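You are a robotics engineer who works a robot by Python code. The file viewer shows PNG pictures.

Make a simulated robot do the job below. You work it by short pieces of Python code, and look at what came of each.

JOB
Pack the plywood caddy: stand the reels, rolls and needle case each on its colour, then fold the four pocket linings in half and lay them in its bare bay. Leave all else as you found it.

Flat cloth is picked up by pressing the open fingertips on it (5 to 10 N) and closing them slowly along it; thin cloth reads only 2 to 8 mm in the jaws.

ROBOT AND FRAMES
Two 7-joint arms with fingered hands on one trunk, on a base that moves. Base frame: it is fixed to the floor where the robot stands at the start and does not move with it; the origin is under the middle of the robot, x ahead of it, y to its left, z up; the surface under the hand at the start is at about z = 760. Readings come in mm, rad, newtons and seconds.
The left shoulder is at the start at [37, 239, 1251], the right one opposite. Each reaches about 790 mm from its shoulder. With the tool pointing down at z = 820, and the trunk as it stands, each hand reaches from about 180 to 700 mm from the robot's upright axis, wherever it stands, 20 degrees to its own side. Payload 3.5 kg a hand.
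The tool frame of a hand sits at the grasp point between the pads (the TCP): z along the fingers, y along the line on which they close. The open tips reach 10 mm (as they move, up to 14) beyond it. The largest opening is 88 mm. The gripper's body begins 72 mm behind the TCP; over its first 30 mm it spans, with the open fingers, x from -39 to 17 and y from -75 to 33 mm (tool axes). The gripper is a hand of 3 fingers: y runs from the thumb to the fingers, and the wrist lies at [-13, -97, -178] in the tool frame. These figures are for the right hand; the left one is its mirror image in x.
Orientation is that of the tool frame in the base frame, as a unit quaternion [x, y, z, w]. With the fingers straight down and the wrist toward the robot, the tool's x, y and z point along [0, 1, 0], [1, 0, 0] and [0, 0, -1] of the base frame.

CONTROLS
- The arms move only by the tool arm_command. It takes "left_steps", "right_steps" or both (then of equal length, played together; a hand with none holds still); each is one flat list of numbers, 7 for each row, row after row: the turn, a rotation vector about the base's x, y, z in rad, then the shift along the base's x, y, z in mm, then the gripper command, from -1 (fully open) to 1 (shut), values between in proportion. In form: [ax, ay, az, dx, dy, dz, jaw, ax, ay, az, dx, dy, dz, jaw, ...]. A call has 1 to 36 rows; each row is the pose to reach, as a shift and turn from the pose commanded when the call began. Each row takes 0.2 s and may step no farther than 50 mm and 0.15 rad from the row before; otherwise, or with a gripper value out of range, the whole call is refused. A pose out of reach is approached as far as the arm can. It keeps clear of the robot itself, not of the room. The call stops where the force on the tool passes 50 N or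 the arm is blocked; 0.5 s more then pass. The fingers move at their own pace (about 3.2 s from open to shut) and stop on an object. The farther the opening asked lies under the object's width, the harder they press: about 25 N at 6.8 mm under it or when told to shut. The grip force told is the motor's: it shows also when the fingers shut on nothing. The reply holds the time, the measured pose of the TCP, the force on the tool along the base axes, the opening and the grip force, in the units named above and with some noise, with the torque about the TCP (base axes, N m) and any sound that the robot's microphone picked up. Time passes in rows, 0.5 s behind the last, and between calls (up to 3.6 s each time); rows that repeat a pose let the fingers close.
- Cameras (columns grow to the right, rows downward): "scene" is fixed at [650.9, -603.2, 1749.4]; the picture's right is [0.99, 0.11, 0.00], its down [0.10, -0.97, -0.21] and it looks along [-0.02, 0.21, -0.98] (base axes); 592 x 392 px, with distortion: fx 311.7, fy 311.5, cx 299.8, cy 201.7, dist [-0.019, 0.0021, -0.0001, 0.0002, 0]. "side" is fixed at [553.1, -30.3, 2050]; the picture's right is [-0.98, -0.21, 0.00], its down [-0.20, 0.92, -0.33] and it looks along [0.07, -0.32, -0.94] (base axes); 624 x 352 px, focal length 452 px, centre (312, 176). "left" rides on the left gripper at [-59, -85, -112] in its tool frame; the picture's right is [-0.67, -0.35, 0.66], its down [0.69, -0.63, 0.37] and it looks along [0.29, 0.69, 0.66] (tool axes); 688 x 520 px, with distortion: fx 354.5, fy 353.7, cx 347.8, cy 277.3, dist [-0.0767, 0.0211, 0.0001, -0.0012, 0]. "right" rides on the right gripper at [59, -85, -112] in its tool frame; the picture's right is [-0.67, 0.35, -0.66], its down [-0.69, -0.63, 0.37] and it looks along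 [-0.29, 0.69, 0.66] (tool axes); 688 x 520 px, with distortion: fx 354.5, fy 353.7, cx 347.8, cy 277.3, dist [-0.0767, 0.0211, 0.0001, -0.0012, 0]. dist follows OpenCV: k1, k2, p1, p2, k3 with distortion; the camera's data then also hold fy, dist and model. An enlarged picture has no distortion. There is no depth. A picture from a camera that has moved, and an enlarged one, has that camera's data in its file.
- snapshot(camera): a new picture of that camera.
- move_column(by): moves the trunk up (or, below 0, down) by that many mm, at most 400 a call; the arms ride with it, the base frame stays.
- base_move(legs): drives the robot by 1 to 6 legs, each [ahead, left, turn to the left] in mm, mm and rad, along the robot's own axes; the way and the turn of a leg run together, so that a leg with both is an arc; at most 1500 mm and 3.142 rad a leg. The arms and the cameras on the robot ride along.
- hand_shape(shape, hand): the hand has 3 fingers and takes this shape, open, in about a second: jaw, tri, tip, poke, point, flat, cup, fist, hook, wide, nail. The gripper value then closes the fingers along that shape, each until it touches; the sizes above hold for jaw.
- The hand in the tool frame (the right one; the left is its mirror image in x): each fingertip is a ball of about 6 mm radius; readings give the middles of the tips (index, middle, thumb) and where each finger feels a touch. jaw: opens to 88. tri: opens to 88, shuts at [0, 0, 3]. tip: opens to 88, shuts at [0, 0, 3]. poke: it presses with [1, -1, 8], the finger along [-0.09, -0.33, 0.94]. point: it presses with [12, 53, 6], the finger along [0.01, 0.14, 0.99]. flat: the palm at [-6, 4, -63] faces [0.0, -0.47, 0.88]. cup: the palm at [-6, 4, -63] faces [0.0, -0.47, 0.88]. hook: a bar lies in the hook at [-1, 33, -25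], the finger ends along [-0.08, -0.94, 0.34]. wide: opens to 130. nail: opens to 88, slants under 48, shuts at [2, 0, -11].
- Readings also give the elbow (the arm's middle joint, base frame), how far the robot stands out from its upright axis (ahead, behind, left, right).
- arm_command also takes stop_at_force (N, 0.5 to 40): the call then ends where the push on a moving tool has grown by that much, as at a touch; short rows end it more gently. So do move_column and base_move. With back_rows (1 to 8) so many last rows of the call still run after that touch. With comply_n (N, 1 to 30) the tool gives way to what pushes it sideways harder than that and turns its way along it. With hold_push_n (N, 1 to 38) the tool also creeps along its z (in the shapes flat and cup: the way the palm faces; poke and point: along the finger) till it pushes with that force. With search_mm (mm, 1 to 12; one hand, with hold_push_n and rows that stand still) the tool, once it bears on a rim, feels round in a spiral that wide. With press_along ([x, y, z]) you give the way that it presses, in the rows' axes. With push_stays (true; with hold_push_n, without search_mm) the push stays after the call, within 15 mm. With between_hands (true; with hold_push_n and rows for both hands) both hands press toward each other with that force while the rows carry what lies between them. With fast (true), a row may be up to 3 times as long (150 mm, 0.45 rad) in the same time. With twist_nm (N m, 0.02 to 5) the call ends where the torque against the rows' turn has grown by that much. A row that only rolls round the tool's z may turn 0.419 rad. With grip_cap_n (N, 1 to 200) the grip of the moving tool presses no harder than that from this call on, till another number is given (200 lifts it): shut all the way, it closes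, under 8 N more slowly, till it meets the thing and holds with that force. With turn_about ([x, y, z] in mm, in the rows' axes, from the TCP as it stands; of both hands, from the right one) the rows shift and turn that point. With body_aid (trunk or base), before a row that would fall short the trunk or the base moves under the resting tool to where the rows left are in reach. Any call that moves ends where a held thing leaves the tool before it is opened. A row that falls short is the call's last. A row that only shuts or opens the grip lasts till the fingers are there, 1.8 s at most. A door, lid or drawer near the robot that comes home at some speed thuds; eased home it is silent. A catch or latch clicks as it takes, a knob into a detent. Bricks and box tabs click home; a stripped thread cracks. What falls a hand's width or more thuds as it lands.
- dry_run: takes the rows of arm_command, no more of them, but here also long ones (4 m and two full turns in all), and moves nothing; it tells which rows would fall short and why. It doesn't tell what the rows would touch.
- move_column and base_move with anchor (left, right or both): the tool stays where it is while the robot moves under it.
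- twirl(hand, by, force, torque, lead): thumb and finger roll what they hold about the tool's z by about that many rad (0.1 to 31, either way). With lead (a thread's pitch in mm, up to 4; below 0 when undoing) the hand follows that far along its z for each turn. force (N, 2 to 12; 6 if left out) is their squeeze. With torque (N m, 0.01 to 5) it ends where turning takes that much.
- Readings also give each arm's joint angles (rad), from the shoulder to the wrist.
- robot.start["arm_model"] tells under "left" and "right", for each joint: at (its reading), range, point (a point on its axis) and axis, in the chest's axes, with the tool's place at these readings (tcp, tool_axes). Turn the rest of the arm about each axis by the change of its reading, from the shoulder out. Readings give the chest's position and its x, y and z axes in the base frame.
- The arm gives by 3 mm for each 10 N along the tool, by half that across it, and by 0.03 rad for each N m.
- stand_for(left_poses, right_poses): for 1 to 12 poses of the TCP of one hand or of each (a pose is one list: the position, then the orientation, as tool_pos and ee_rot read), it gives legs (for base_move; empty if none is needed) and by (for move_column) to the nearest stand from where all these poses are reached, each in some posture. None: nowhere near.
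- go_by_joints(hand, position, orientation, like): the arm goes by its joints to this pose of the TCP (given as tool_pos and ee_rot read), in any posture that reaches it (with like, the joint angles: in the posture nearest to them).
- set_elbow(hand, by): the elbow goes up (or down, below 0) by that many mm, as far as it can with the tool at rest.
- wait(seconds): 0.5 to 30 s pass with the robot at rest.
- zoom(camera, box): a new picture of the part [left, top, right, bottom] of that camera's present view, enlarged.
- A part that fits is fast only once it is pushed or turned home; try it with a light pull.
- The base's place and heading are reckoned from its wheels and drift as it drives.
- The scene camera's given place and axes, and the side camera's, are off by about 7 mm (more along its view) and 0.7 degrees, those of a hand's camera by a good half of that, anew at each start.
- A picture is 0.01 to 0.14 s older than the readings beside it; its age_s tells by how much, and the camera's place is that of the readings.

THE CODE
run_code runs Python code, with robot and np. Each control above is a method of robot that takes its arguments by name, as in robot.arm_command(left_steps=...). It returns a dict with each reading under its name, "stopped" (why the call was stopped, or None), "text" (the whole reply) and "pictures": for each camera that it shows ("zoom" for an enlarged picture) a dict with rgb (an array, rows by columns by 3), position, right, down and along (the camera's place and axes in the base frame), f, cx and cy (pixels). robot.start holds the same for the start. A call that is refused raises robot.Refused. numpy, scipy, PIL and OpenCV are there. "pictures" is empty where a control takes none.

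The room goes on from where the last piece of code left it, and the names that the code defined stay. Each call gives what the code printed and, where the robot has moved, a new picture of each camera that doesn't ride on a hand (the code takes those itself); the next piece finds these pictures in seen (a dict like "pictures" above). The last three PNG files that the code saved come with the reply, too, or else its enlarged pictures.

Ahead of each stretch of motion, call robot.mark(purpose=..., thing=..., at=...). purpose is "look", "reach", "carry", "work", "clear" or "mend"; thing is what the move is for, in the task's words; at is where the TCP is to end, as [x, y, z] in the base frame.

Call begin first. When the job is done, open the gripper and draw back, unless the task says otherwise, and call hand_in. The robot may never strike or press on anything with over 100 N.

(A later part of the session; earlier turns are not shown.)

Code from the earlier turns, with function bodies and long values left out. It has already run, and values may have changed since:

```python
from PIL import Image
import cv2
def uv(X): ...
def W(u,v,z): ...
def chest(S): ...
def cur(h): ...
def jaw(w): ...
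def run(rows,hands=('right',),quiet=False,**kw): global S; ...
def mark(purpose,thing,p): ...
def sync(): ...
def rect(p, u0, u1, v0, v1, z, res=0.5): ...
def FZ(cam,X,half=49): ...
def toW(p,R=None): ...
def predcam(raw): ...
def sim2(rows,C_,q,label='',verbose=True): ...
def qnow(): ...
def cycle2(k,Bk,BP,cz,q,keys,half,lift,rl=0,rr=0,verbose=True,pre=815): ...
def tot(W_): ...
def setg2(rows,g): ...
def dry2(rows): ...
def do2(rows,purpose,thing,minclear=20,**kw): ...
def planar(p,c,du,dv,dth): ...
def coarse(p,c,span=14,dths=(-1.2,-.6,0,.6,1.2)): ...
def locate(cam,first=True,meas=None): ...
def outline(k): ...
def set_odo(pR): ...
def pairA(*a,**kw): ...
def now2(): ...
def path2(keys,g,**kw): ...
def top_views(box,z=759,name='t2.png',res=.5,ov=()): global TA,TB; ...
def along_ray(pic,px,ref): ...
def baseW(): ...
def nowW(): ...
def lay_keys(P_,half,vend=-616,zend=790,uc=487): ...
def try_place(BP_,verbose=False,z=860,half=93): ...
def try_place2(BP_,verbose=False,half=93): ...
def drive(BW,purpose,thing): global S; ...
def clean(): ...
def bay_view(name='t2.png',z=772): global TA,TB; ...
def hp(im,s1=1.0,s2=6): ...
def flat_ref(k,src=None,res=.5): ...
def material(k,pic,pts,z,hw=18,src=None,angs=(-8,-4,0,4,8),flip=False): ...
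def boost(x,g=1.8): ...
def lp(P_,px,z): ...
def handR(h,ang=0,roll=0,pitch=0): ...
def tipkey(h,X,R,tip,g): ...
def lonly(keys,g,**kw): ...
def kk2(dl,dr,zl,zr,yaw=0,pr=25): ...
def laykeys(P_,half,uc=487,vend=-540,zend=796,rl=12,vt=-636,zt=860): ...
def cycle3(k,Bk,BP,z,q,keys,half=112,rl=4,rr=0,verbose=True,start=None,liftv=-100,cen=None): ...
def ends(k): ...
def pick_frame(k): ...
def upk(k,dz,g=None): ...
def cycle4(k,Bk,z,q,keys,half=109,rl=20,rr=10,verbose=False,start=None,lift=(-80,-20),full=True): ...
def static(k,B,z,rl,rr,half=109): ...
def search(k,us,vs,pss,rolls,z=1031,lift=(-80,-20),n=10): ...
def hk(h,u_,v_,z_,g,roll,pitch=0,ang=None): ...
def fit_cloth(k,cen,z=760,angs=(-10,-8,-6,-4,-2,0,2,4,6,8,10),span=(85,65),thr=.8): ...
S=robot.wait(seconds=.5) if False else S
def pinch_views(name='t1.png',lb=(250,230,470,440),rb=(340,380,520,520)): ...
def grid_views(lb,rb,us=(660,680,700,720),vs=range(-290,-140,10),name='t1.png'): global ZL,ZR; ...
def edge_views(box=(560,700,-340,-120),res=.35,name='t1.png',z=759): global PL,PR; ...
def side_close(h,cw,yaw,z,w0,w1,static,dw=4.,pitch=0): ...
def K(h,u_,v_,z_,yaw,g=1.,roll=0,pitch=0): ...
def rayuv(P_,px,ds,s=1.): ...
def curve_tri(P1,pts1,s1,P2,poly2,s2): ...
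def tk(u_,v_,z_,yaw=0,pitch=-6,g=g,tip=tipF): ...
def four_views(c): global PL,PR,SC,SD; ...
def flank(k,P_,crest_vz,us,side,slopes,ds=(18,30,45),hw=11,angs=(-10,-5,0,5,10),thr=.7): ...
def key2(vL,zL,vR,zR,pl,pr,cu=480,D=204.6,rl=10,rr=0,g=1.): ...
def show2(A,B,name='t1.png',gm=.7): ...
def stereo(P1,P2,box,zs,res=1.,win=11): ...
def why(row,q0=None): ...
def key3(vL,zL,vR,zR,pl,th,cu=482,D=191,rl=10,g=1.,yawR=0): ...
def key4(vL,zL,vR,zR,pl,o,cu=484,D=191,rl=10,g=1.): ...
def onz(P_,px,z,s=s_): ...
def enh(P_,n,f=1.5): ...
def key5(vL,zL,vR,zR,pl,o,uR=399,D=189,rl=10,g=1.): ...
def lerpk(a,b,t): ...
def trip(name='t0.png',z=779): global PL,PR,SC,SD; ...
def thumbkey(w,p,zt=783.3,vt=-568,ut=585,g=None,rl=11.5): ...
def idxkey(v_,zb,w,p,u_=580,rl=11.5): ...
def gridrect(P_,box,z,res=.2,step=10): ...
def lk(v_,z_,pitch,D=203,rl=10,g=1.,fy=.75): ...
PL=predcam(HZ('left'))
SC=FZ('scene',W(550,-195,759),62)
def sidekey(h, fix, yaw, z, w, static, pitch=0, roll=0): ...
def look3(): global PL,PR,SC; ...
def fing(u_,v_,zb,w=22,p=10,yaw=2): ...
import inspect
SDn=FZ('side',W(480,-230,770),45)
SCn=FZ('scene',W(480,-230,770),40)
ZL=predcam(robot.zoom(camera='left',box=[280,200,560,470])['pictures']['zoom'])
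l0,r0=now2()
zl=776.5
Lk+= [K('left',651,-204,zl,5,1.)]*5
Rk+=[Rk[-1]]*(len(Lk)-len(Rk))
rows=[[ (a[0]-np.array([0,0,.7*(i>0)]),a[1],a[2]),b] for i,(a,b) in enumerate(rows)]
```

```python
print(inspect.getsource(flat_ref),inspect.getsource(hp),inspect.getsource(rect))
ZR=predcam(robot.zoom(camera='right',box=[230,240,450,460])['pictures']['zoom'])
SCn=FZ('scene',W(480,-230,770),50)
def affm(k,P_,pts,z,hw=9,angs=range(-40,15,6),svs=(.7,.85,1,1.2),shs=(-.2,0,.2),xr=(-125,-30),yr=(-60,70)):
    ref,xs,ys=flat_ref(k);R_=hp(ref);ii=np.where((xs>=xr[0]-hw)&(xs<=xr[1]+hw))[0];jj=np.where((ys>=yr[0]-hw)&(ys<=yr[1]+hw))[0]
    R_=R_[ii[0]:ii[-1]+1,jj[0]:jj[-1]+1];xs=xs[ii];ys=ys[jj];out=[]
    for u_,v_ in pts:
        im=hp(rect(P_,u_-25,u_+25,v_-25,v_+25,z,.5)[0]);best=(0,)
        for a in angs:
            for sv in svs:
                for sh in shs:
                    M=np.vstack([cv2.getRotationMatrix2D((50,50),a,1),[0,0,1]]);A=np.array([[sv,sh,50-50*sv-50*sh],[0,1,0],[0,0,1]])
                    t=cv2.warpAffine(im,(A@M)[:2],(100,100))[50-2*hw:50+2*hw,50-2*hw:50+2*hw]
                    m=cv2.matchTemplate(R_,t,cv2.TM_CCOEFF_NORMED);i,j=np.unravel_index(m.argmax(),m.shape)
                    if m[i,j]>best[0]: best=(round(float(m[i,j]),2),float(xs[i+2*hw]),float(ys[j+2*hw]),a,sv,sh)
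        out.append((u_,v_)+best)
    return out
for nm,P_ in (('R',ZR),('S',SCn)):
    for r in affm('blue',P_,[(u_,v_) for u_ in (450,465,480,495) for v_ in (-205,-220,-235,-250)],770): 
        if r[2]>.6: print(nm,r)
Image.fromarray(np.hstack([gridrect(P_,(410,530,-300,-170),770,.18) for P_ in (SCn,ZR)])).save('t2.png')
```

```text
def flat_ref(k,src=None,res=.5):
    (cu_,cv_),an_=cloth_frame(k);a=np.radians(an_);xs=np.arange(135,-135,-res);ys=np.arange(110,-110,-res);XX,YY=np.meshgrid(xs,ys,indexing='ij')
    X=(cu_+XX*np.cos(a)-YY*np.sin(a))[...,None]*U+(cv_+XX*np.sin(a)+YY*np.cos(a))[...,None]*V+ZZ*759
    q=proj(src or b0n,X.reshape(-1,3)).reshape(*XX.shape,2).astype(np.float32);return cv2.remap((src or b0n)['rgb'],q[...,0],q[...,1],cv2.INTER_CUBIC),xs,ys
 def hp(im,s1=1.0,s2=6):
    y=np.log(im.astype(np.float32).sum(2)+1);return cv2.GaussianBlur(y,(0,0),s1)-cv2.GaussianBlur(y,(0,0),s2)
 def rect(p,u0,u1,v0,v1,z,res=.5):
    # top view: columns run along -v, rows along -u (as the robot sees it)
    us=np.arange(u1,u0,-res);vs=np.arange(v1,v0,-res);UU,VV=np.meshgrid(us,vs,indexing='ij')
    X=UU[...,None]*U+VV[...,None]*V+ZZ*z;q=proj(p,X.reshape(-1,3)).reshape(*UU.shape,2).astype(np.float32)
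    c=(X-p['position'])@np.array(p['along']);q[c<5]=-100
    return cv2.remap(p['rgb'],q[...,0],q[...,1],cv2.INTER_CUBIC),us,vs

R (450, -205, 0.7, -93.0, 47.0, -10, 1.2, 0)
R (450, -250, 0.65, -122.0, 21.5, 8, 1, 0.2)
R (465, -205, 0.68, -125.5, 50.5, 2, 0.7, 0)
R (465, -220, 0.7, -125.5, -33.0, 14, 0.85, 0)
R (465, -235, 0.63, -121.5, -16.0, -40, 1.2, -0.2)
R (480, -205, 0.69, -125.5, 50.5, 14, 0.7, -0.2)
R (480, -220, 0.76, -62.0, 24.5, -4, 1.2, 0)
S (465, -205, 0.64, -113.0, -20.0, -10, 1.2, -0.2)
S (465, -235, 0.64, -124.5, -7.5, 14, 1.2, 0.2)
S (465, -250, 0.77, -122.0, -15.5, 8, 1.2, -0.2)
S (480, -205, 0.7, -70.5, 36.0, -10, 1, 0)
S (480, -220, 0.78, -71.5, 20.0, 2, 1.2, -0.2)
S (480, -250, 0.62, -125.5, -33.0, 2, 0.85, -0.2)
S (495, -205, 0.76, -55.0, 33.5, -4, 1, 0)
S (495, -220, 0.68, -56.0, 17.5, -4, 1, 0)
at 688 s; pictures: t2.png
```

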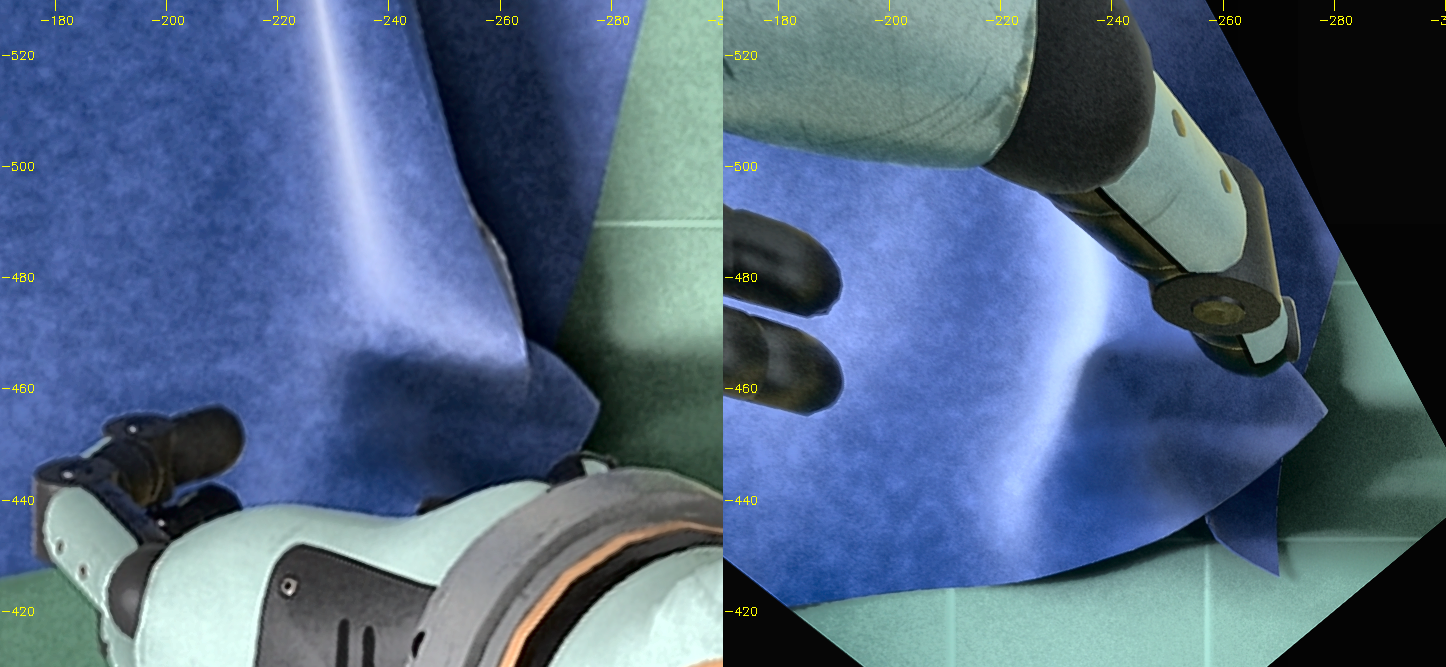

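```python
sync();r0=now2()[1]
yaw=13;cw=(459.5,-238.5)
k1=K('right',*cw,790,yaw,jaw(30));k2=K('right',*cw,779,yaw,jaw(30))
rows=[[lerpk(r0,k1,.35)],[lerpk(r0,k1,.75)],[k1],[k2]]
mark('reach','blue pocket lining',k2[0]);r=run(rows,('right',),quiet=True)
rows=[[K('right',*cw,z,yaw,jaw(30))] for z in (776,773.5,771.5,769.5,768,767)]
r=run(rows,('right',),stop_at_force=8)
look3()
```

```text
t=690.5 stopped=None
 right tcp(uvz) [ 459.3 -247.9  770.7] cmd [ 458.8 -248.2  768.1] F(uvz) [ 1.1 -0.9  8.4] gap 29.4 grip 0.0 elbow [ 216.9 -430.   988. ] q [1.799, -0.054, -1.318, 0.791, 2.566, -1.602, -0.981] tips [[4.7, 21.0, 5.1], [-8.7, 21.0, 3.1], [-0.4, -21.7, 3.1]]
  >> right joints allow a turn about the tool's z of: [1.047, 0.0]
left [ 650.6 -205.2  773.2] [[644.4, -205.4, 769.5], [659.4, -205.8, 768.8], [649.6, -195.8, 769.1]]
right [ 460.  -238.2  769.6] [[450.7, -218.8, 764.6], [463.7, -215.8, 766.5], [465.2, -259.2, 766.5]]
at 691 s; pictures: scene, side, t2.png, t0.png, t1.png
```

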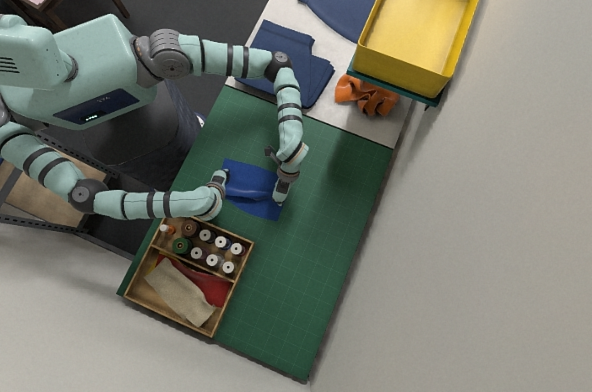

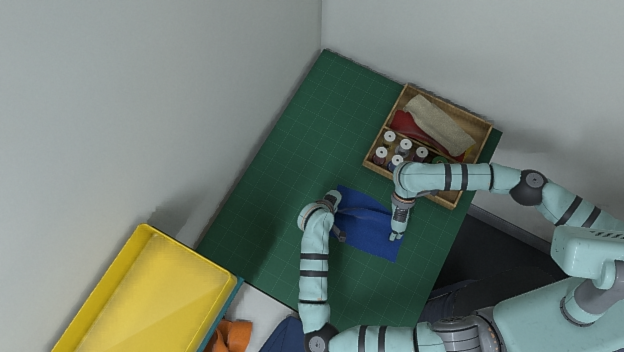

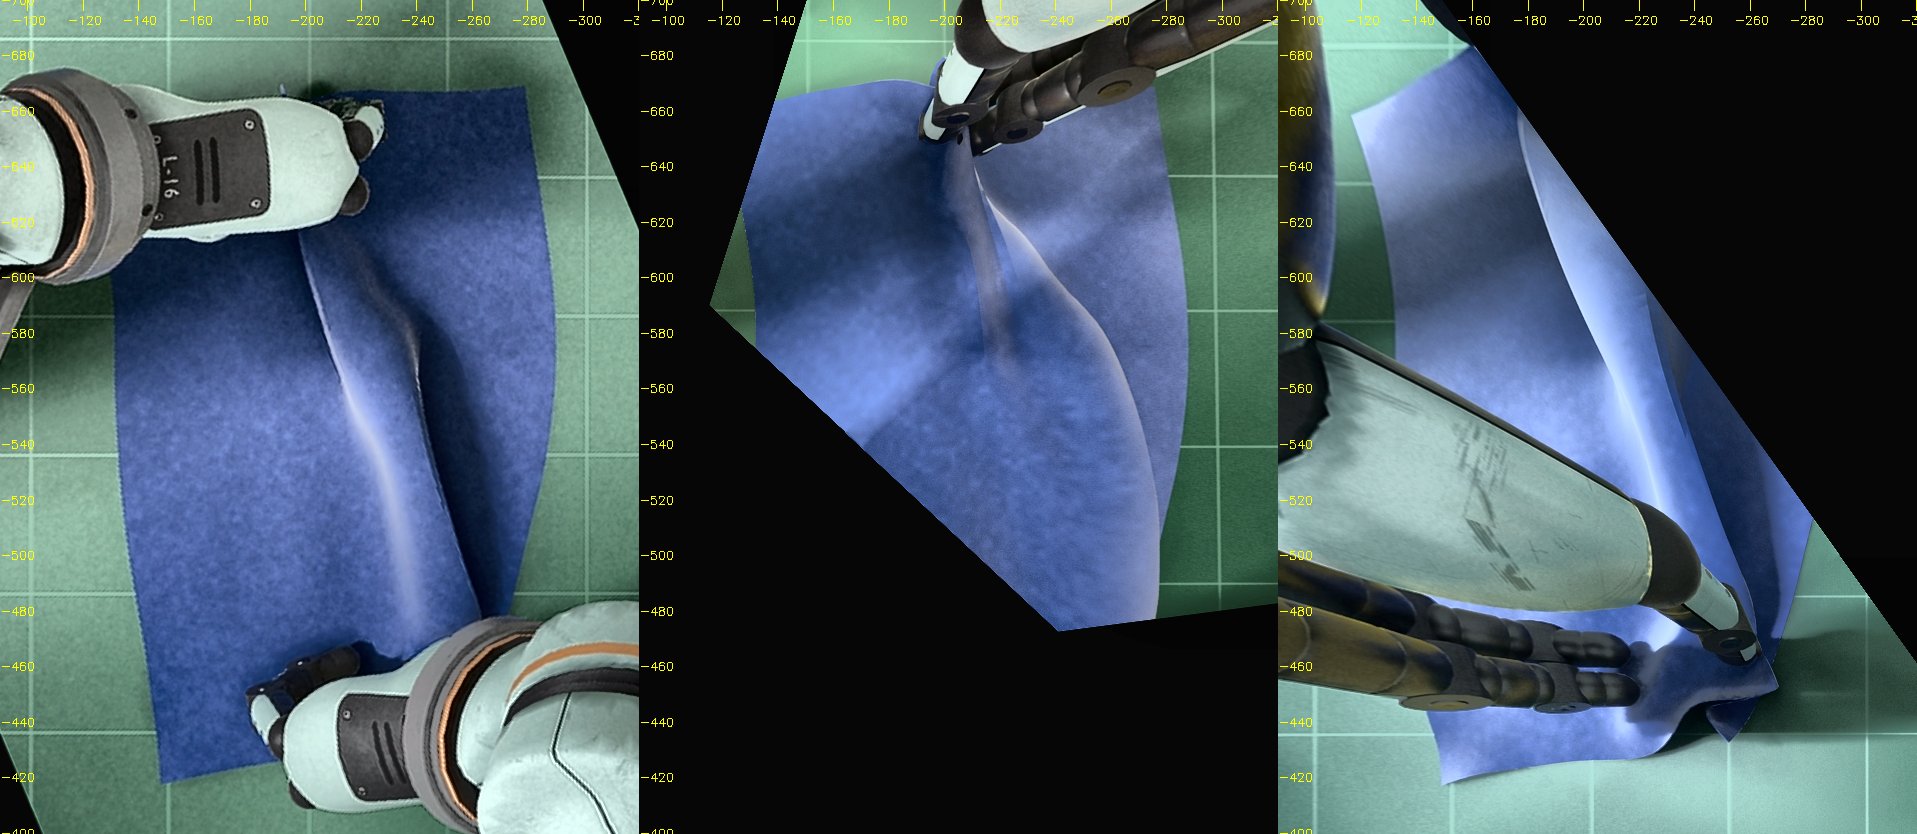

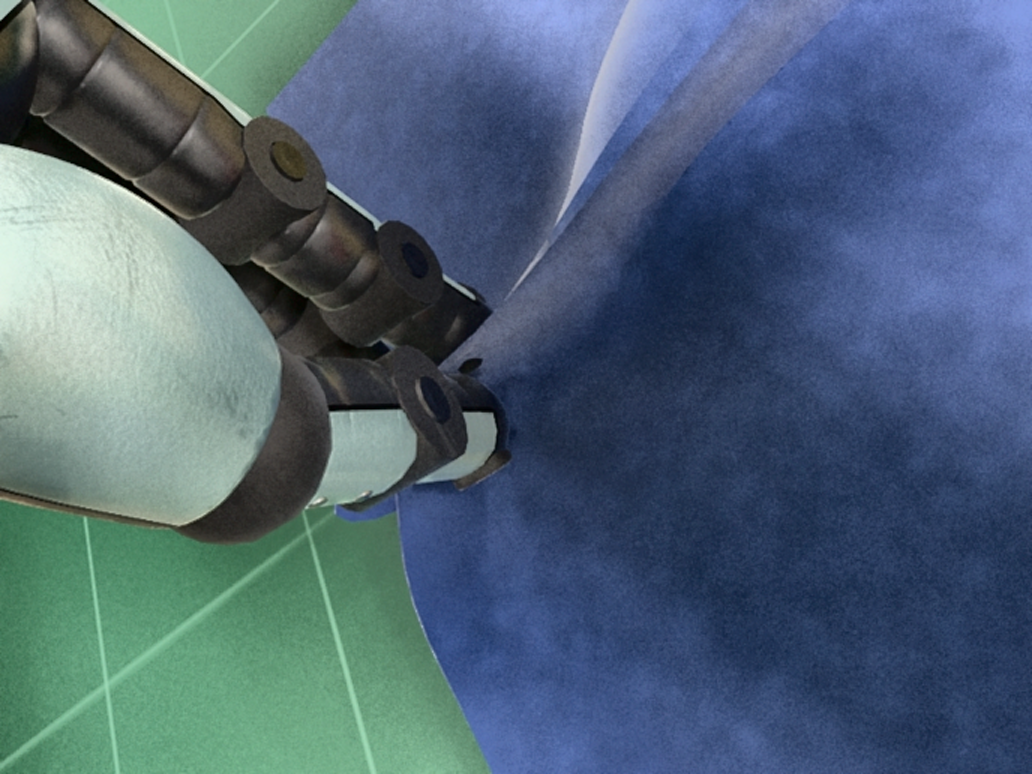

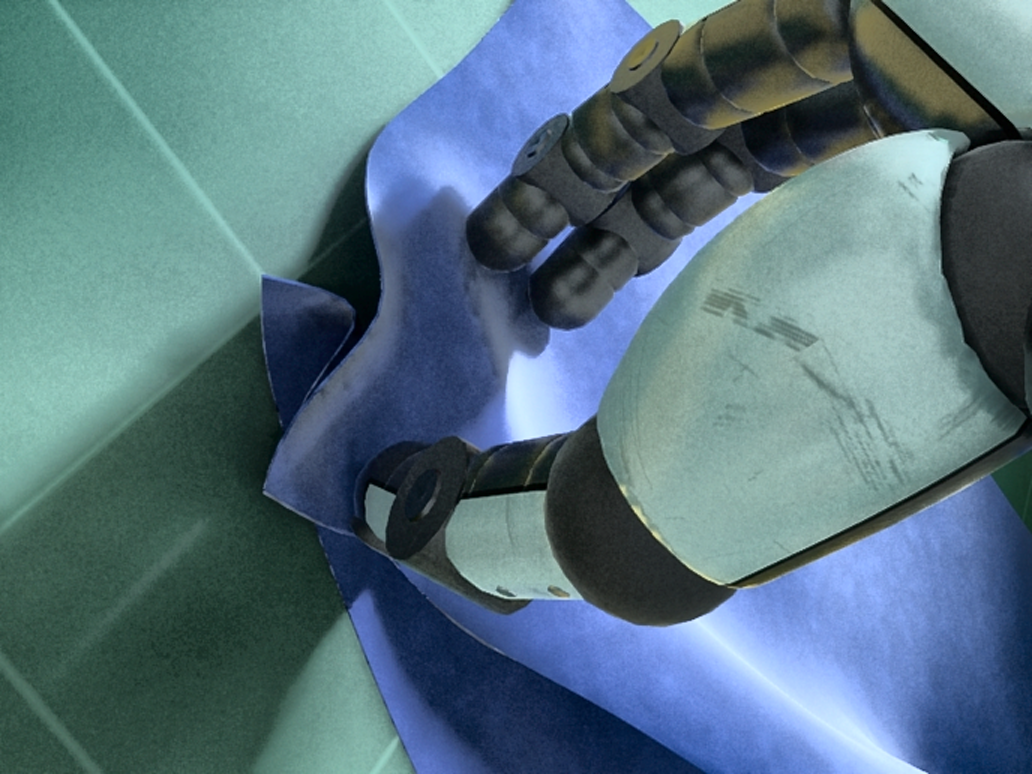

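```python
sync();p,R=toW(*cur('right'));c=uv(p);print(c)
rows=side_close('right',(c[0],c[1]),13,c[2],30,10,-1,dw=4.)
print(dry2([[now2()[0],r_[0]] for r_ in rows]))
mark('reach','blue pocket lining',rows[-1][0][0]);r=run(rows,('right',),hold_push_n=8)
look3()
```

```text
[ 460.  -238.2  769.6]
True
t=692.0 stopped=None
 right tcp(uvz) [ 460.7 -255.6  769.2] cmd [ 460.7 -255.6  769.2] F(uvz) [-0.9  3.8  7.7] gap 12.9 grip 13.2 elbow [ 215.8 -433.4  985. ] q [1.789, -0.045, -1.307, 0.775, 2.569, -1.616, -1.002] tips [[5.6, 9.2, 2.2], [-9.0, 9.0, 1.3], [0.7, -2.4, -0.7]]
  >> right joints allow a turn about the tool's z of: [1.047, 0.0]
left [ 650.3 -204.8  773.3] [[644.1, -205.0, 769.6], [659.8, -205.1, 767.8], [649.3, -195.4, 769.2]]
right [ 461.6 -245.8  768.1] [[454.1, -238.1, 766.0], [468.4, -235.0, 766.9], [461.5, -248.3, 768.8]]
at 692 s; pictures: scene, side, t2.png, t0.png, t1.png
```

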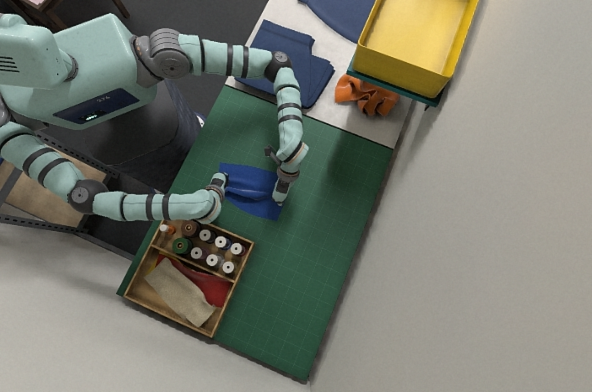

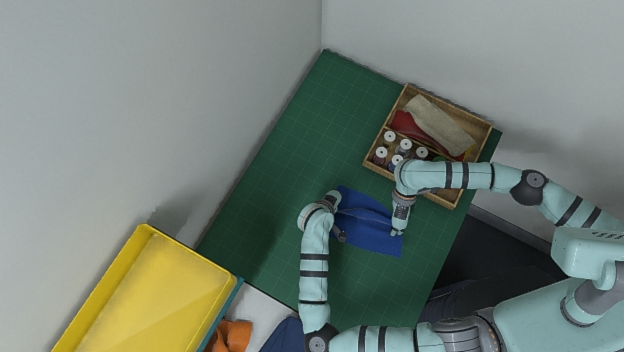

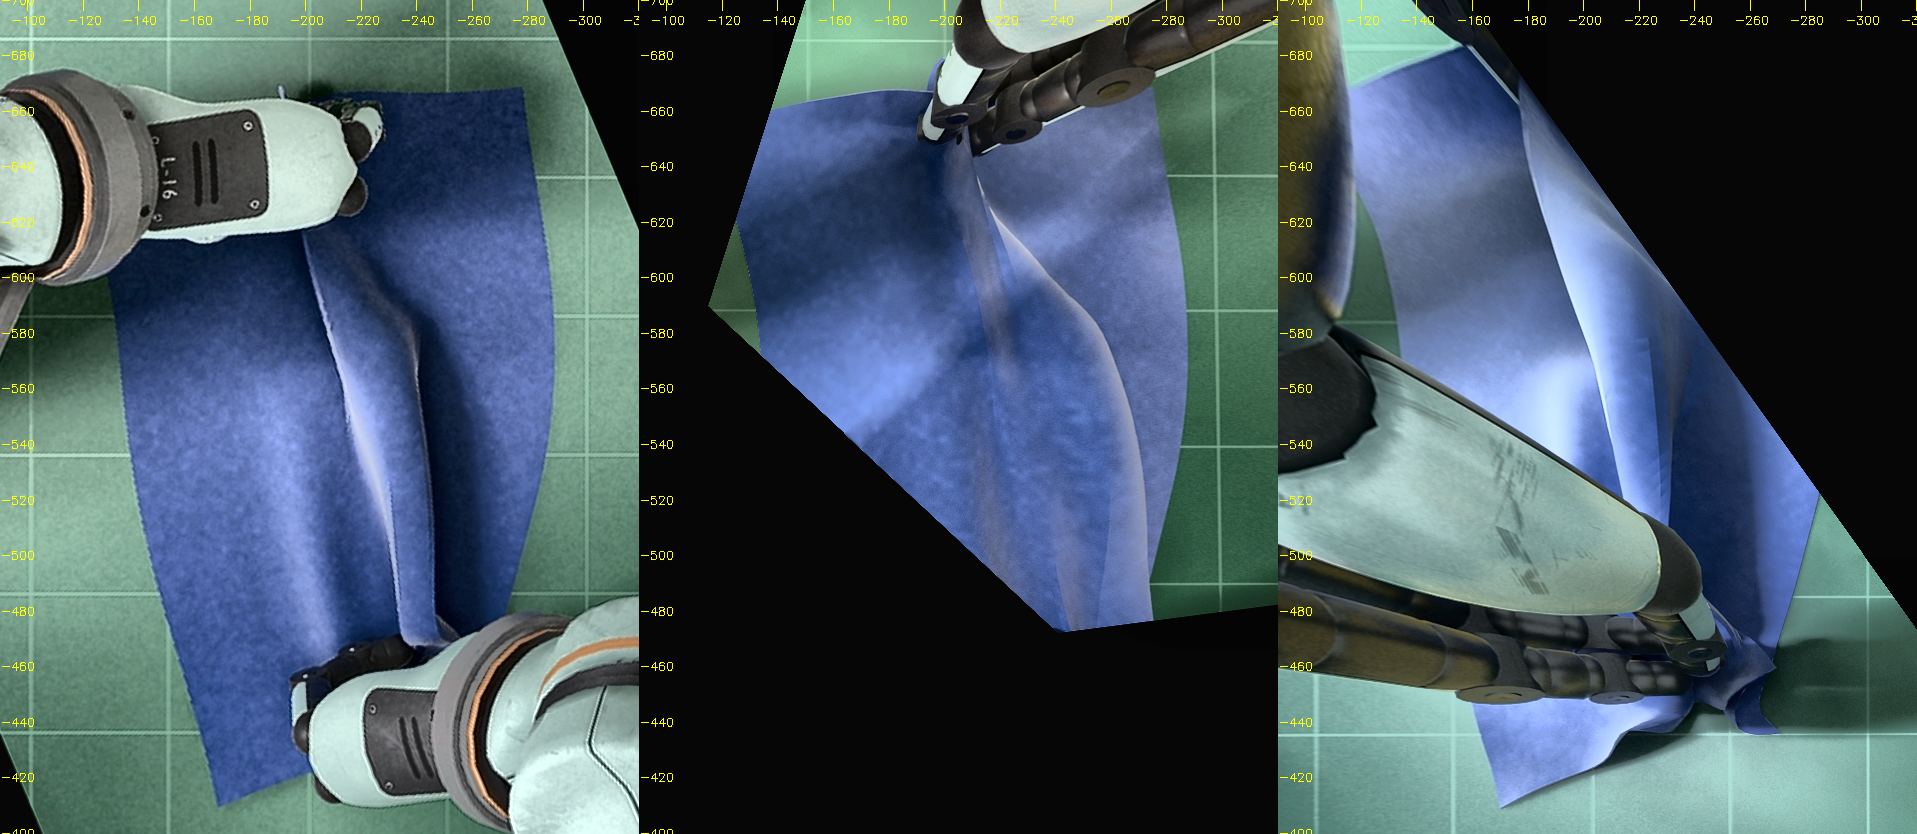

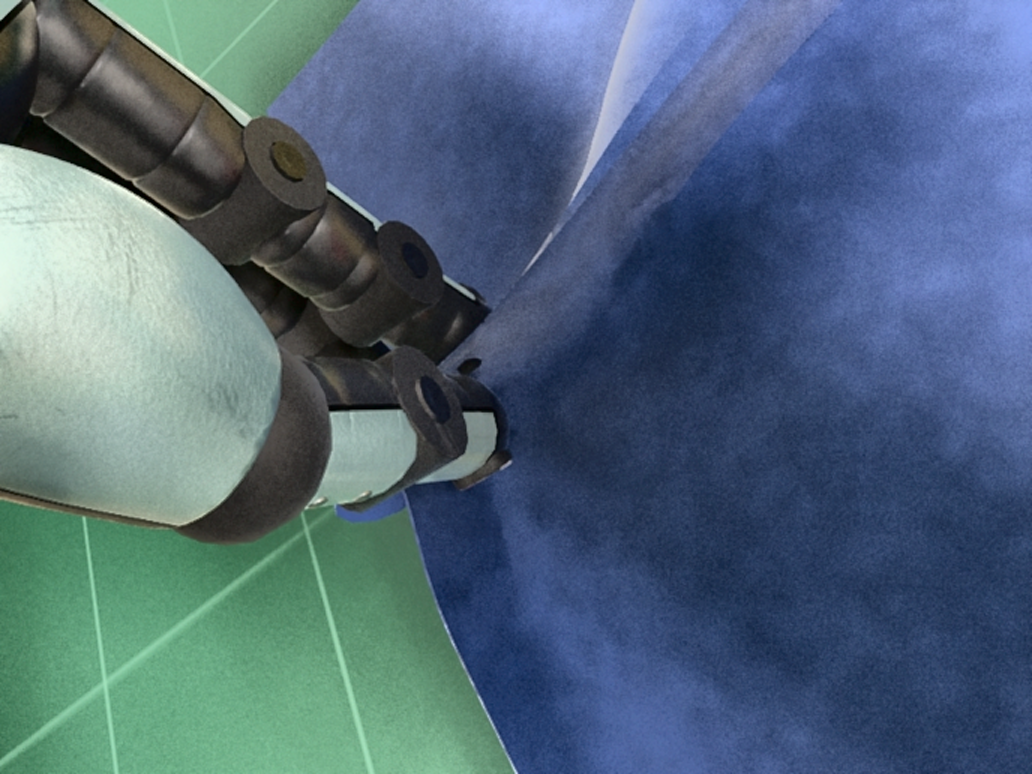

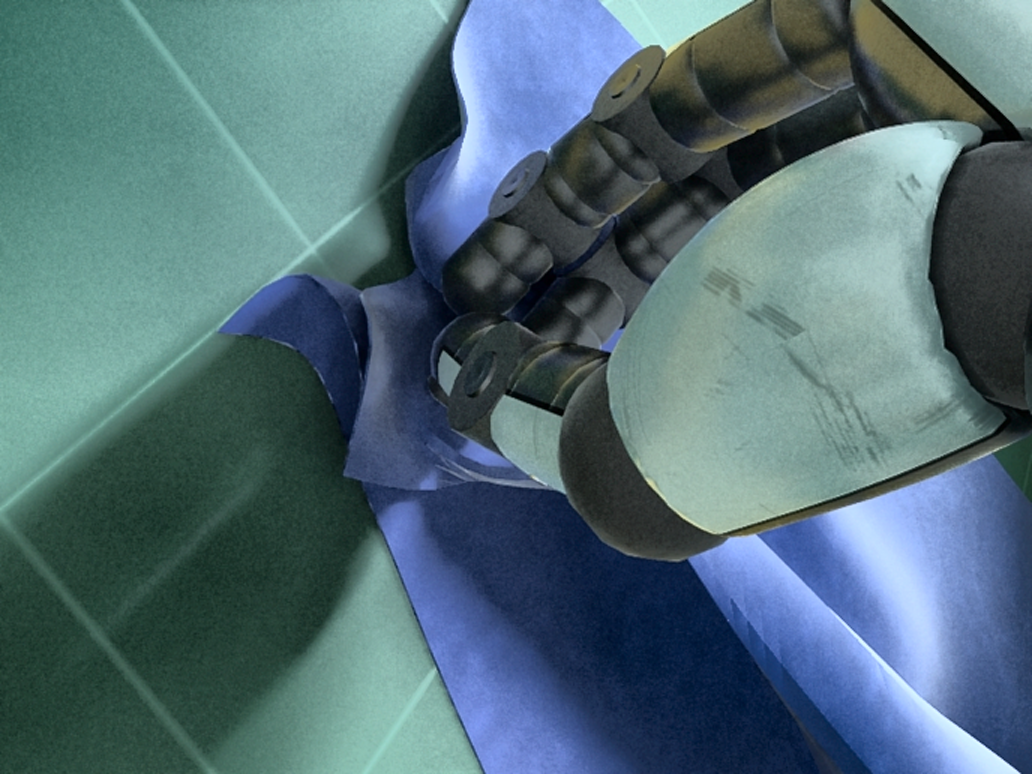

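```python
ZR=predcam(robot.zoom(camera='right',box=[260,275,400,415])['pictures']['zoom']);enh(ZR,'t0.png')
SDn=FZ('side',W(460,-230,770),35);enh(SDn,'t1.png')
ZL=predcam(robot.zoom(camera='left',box=[488,0,688,200])['pictures']['zoom']);enh(ZL,'t2.png')
```

```text
at 692 s; pictures: t0.png, t1.png, t2.png
```

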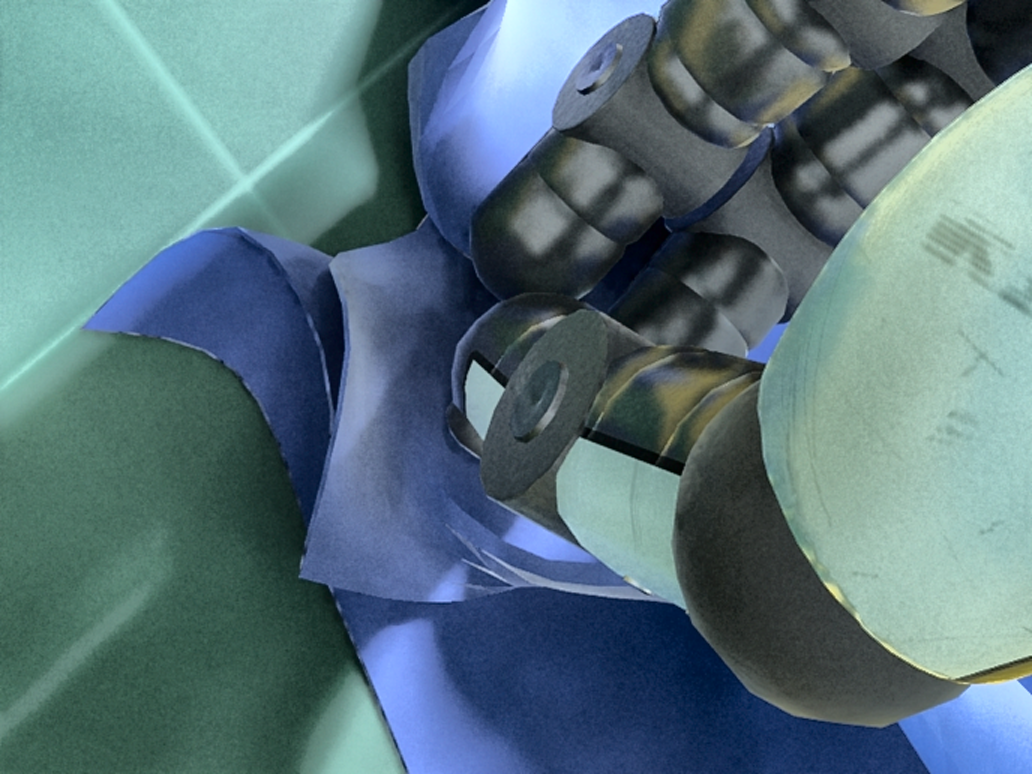

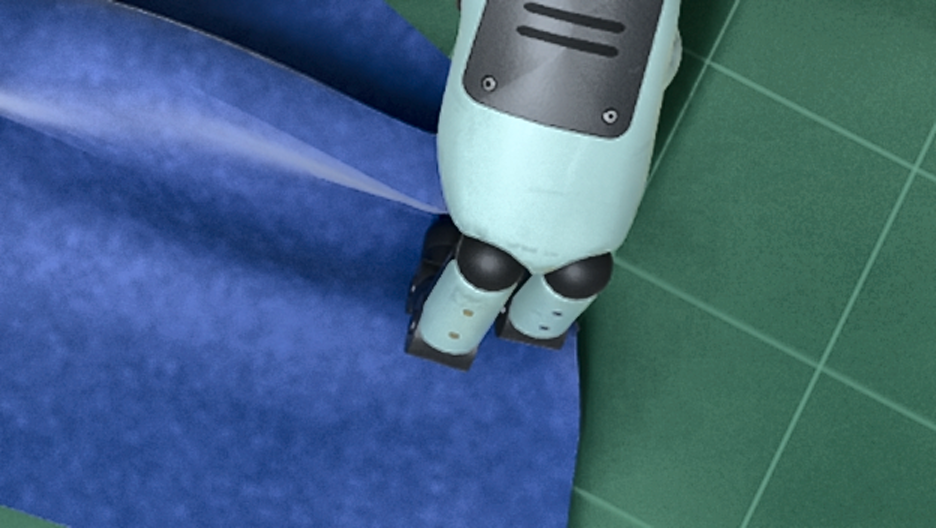

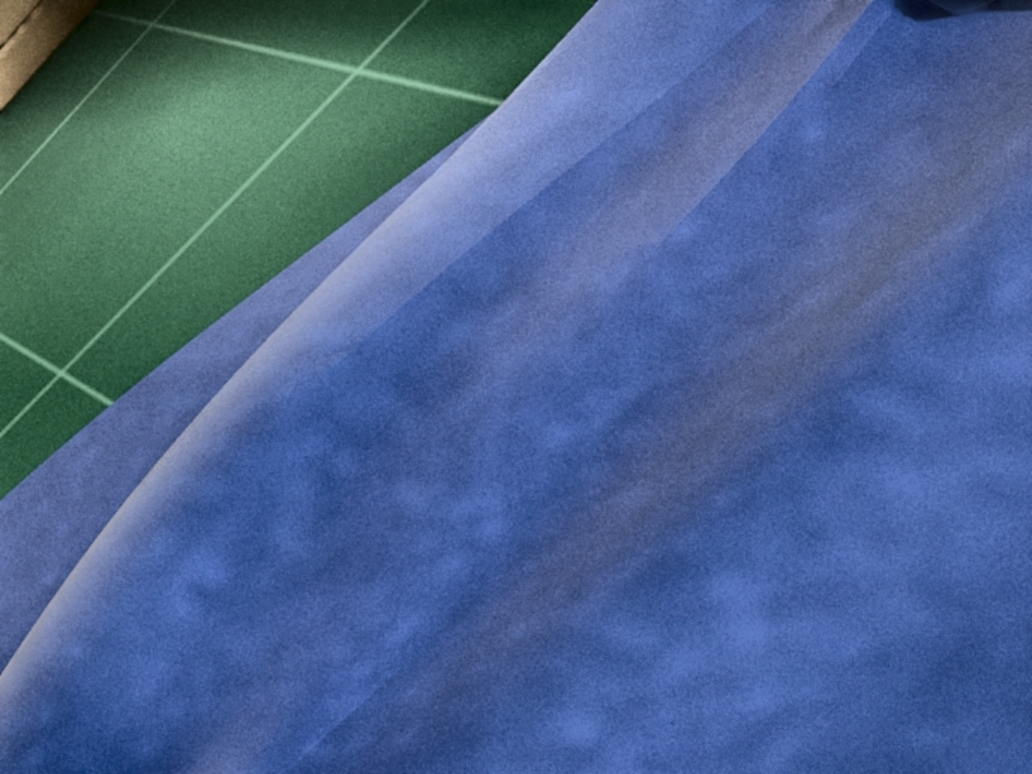

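```python
sync();r0=now2()[1];g0=r0[2]
k1=K('right',461,-245,790,10,g0);k2=K('right',461,-243,808,5,jaw(44))
rows=[[upk(r0,5,g0)],[upk(r0,13,g0)],[k1],[K('right',461,-244,802,7,jaw(44))],[k2],[k2],[k2],[k2]]
mark('mend','blue pocket lining',k2[0]);r=run(rows,('right',))
look3()
```

```text
t=693.8 stopped=None
 right tcp(uvz) [ 460.2 -255.6  806.3] cmd [ 460.2 -252.8  809.1] F(uvz) [ 0.6 -0.2 -1. ] gap 43.4 grip 0.1 elbow [ 210.2 -460.1 1009. ] q [1.843, 0.059, -1.304, 0.97, 2.519, -1.499, -0.801] tips [[4.7, 28.5, 2.9], [-8.6, 27.8, 2.9], [-0.7, -28.9, 2.6]]
  >> left_mean force: [-0.07, -0.96, 1.32]
  >> right_mean force: [0.01, -0.9, -1.2]
  >> right joints allow a turn about the tool's z of: [1.047, -0.175]
left [ 650.8 -205.4  773.2] [[644.6, -205.5, 769.5], [660.3, -205.7, 767.7], [649.8, -196.0, 769.1]]
right [ 461.1 -245.8  805.2] [[454.0, -217.8, 802.0], [467.3, -217.4, 801.9], [464.2, -274.6, 803.0]]
at 694 s; pictures: scene, side, t2.png, t0.png, t1.png
```

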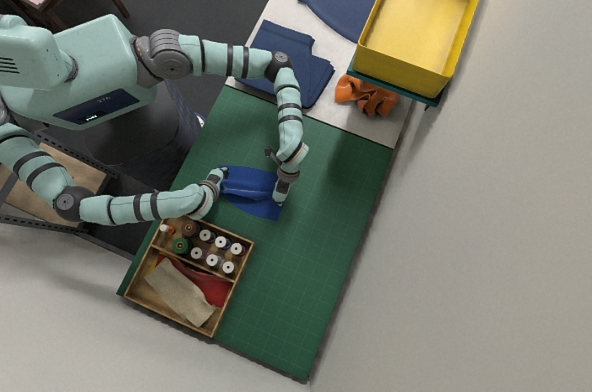

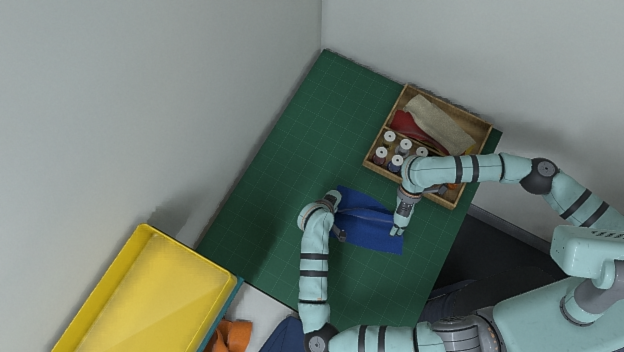

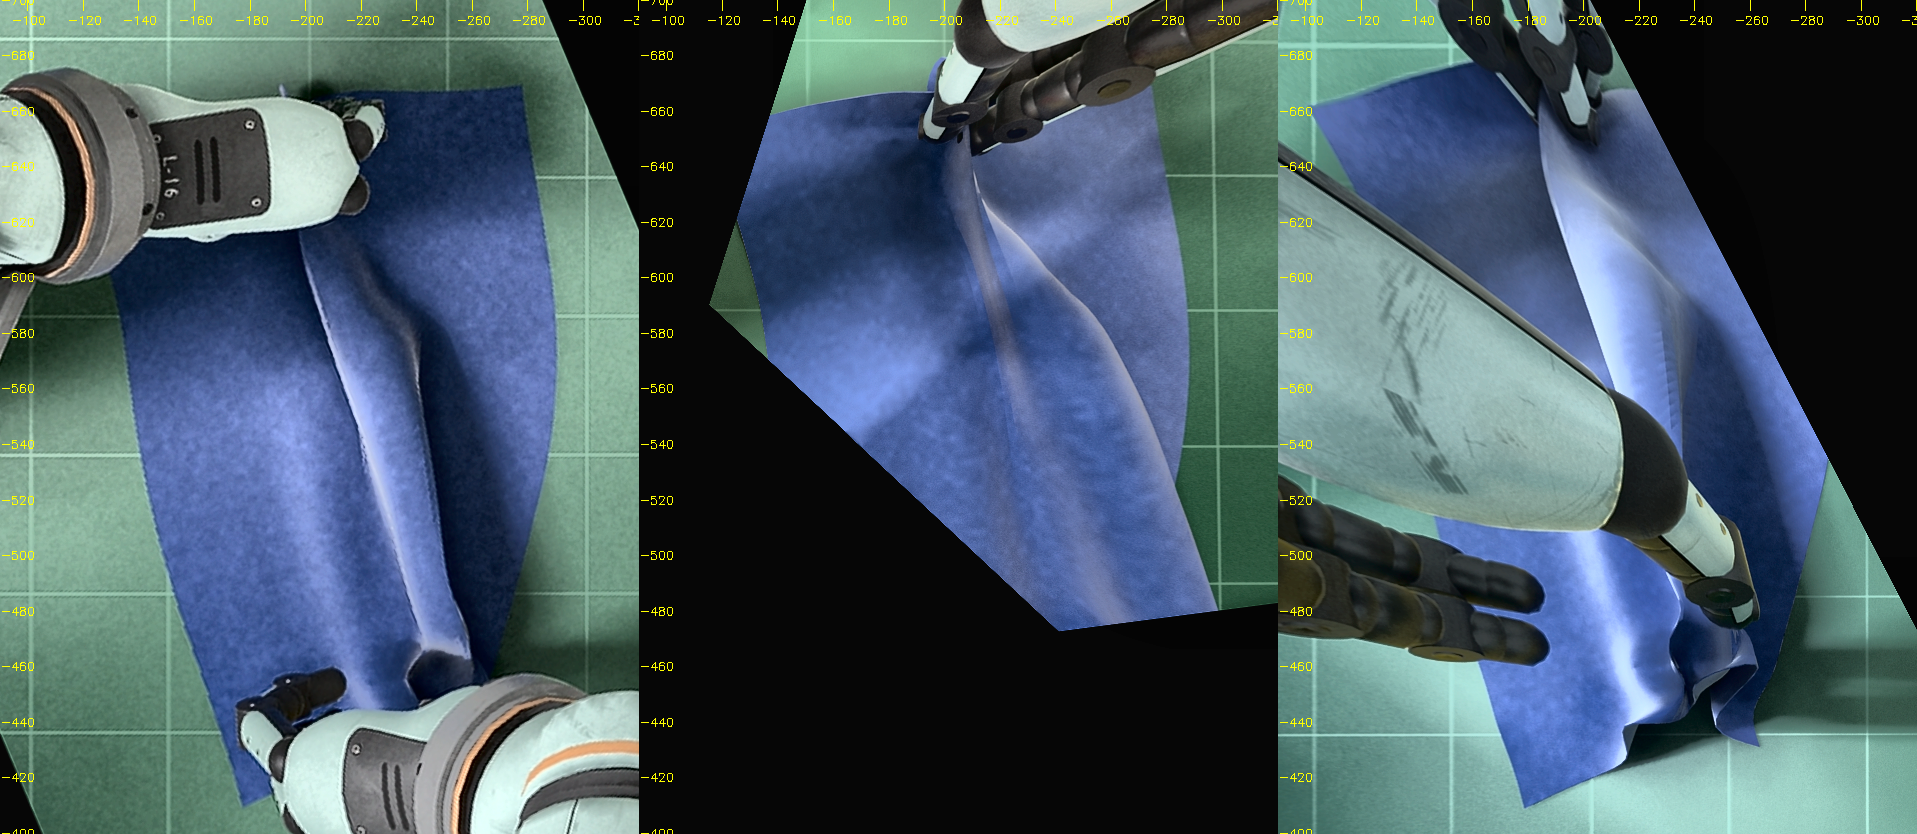

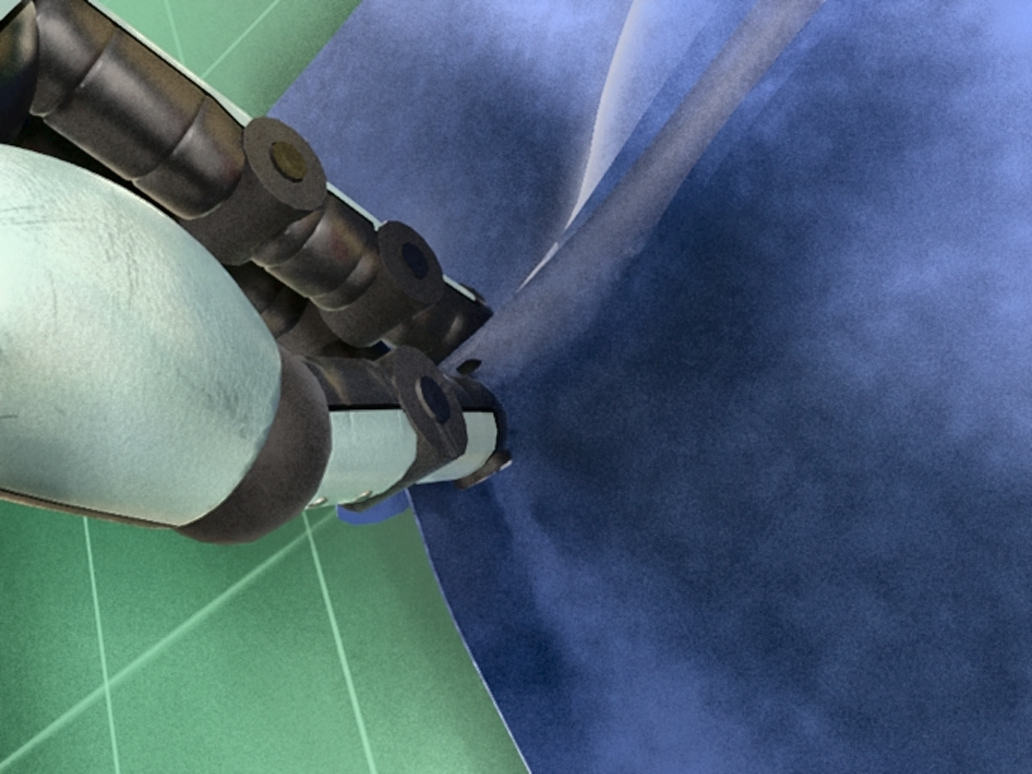

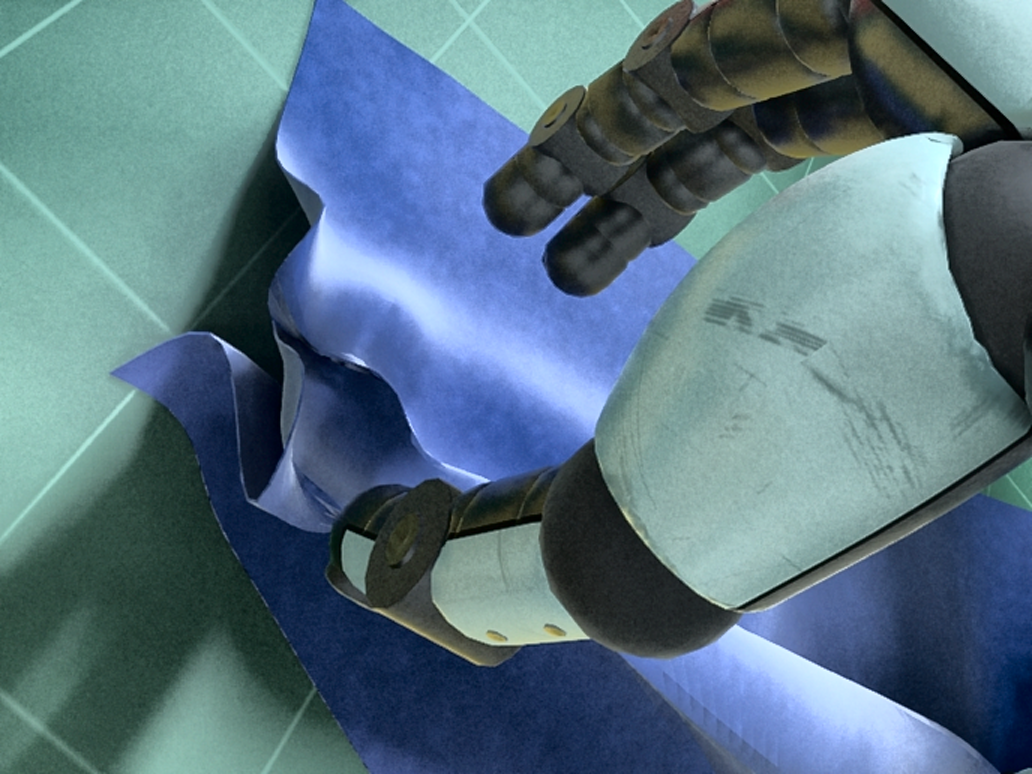

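```python
SDn=FZ('side',W(490,-235,775),45);SCn=FZ('scene',W(490,-235,775),42)
ZR=predcam(robot.zoom(camera='right',box=[230,260,480,510])['pictures']['zoom'])
ZL=predcam(robot.zoom(camera='left',box=[438,0,688,250])['pictures']['zoom'])
for P_ in (SDn,SCn,ZR,ZL): print(uv(np.array(P_['position'])))
Image.fromarray(np.hstack([gridrect(P_,(410,590,-290,-180),785,.22) for P_ in (SCn,SDn,ZR,ZL)])).save('t2.png')
enh(SDn,'t0.png');enh(ZR,'t1.png')
for nm,P_ in (('S',SCn),('D',SDn)):
    for r in affm('blue',P_,[(u_,v_) for u_ in (490,510,530) for v_ in (-190,-205,-220,-232,-244,-252)],785,hw=8,angs=range(-24,13,6),svs=(.8,1,1.25,1.6),shs=(0,),xr=(-90,10),yr=(-50,90)): 
        if r[2]>.66: print(nm,r)
```

```text
[ 533.6  128.3 2052.9]
[ 791.7 -386.3 1756.6]
[ 409.8 -333.9  917.7]
[ 583.7 -125.5  884.9]
S (490, -190, 0.82, -56.5, 69.5, -18, 1, 0)
S (510, -190, 0.82, -36.5, 63.5, -18, 1, 0)
S (510, -205, 0.68, -39.5, 47.5, -12, 1.25, 0)
S (530, -190, 0.78, -16.5, 57.5, -12, 1.25, 0)
S (530, -205, 0.76, -19.0, 40.5, -12, 1.25, 0)
D (490, -190, 0.82, -52.0, 55.0, -12, 1, 0)
D (490, -205, 0.8, -55.0, 39.5, -12, 1, 0)
D (490, -220, 0.85, -58.0, 23.0, -18, 1.25, 0)
D (510, -190, 0.84, -32.0, 49.5, -12, 1, 0)
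D (510, -205, 0.71, -35.0, 34.0, -12, 1.25, 0)
D (510, -220, 0.71, -38.0, 16.0, -12, 1.6, 0)
D (530, -190, 0.86, -12.0, 44.0, -12, 1, 0)
D (530, -205, 0.83, -15.0, 28.5, -12, 1.25, 0)
at 694 s; pictures: t2.png, t0.png, t1.png
```

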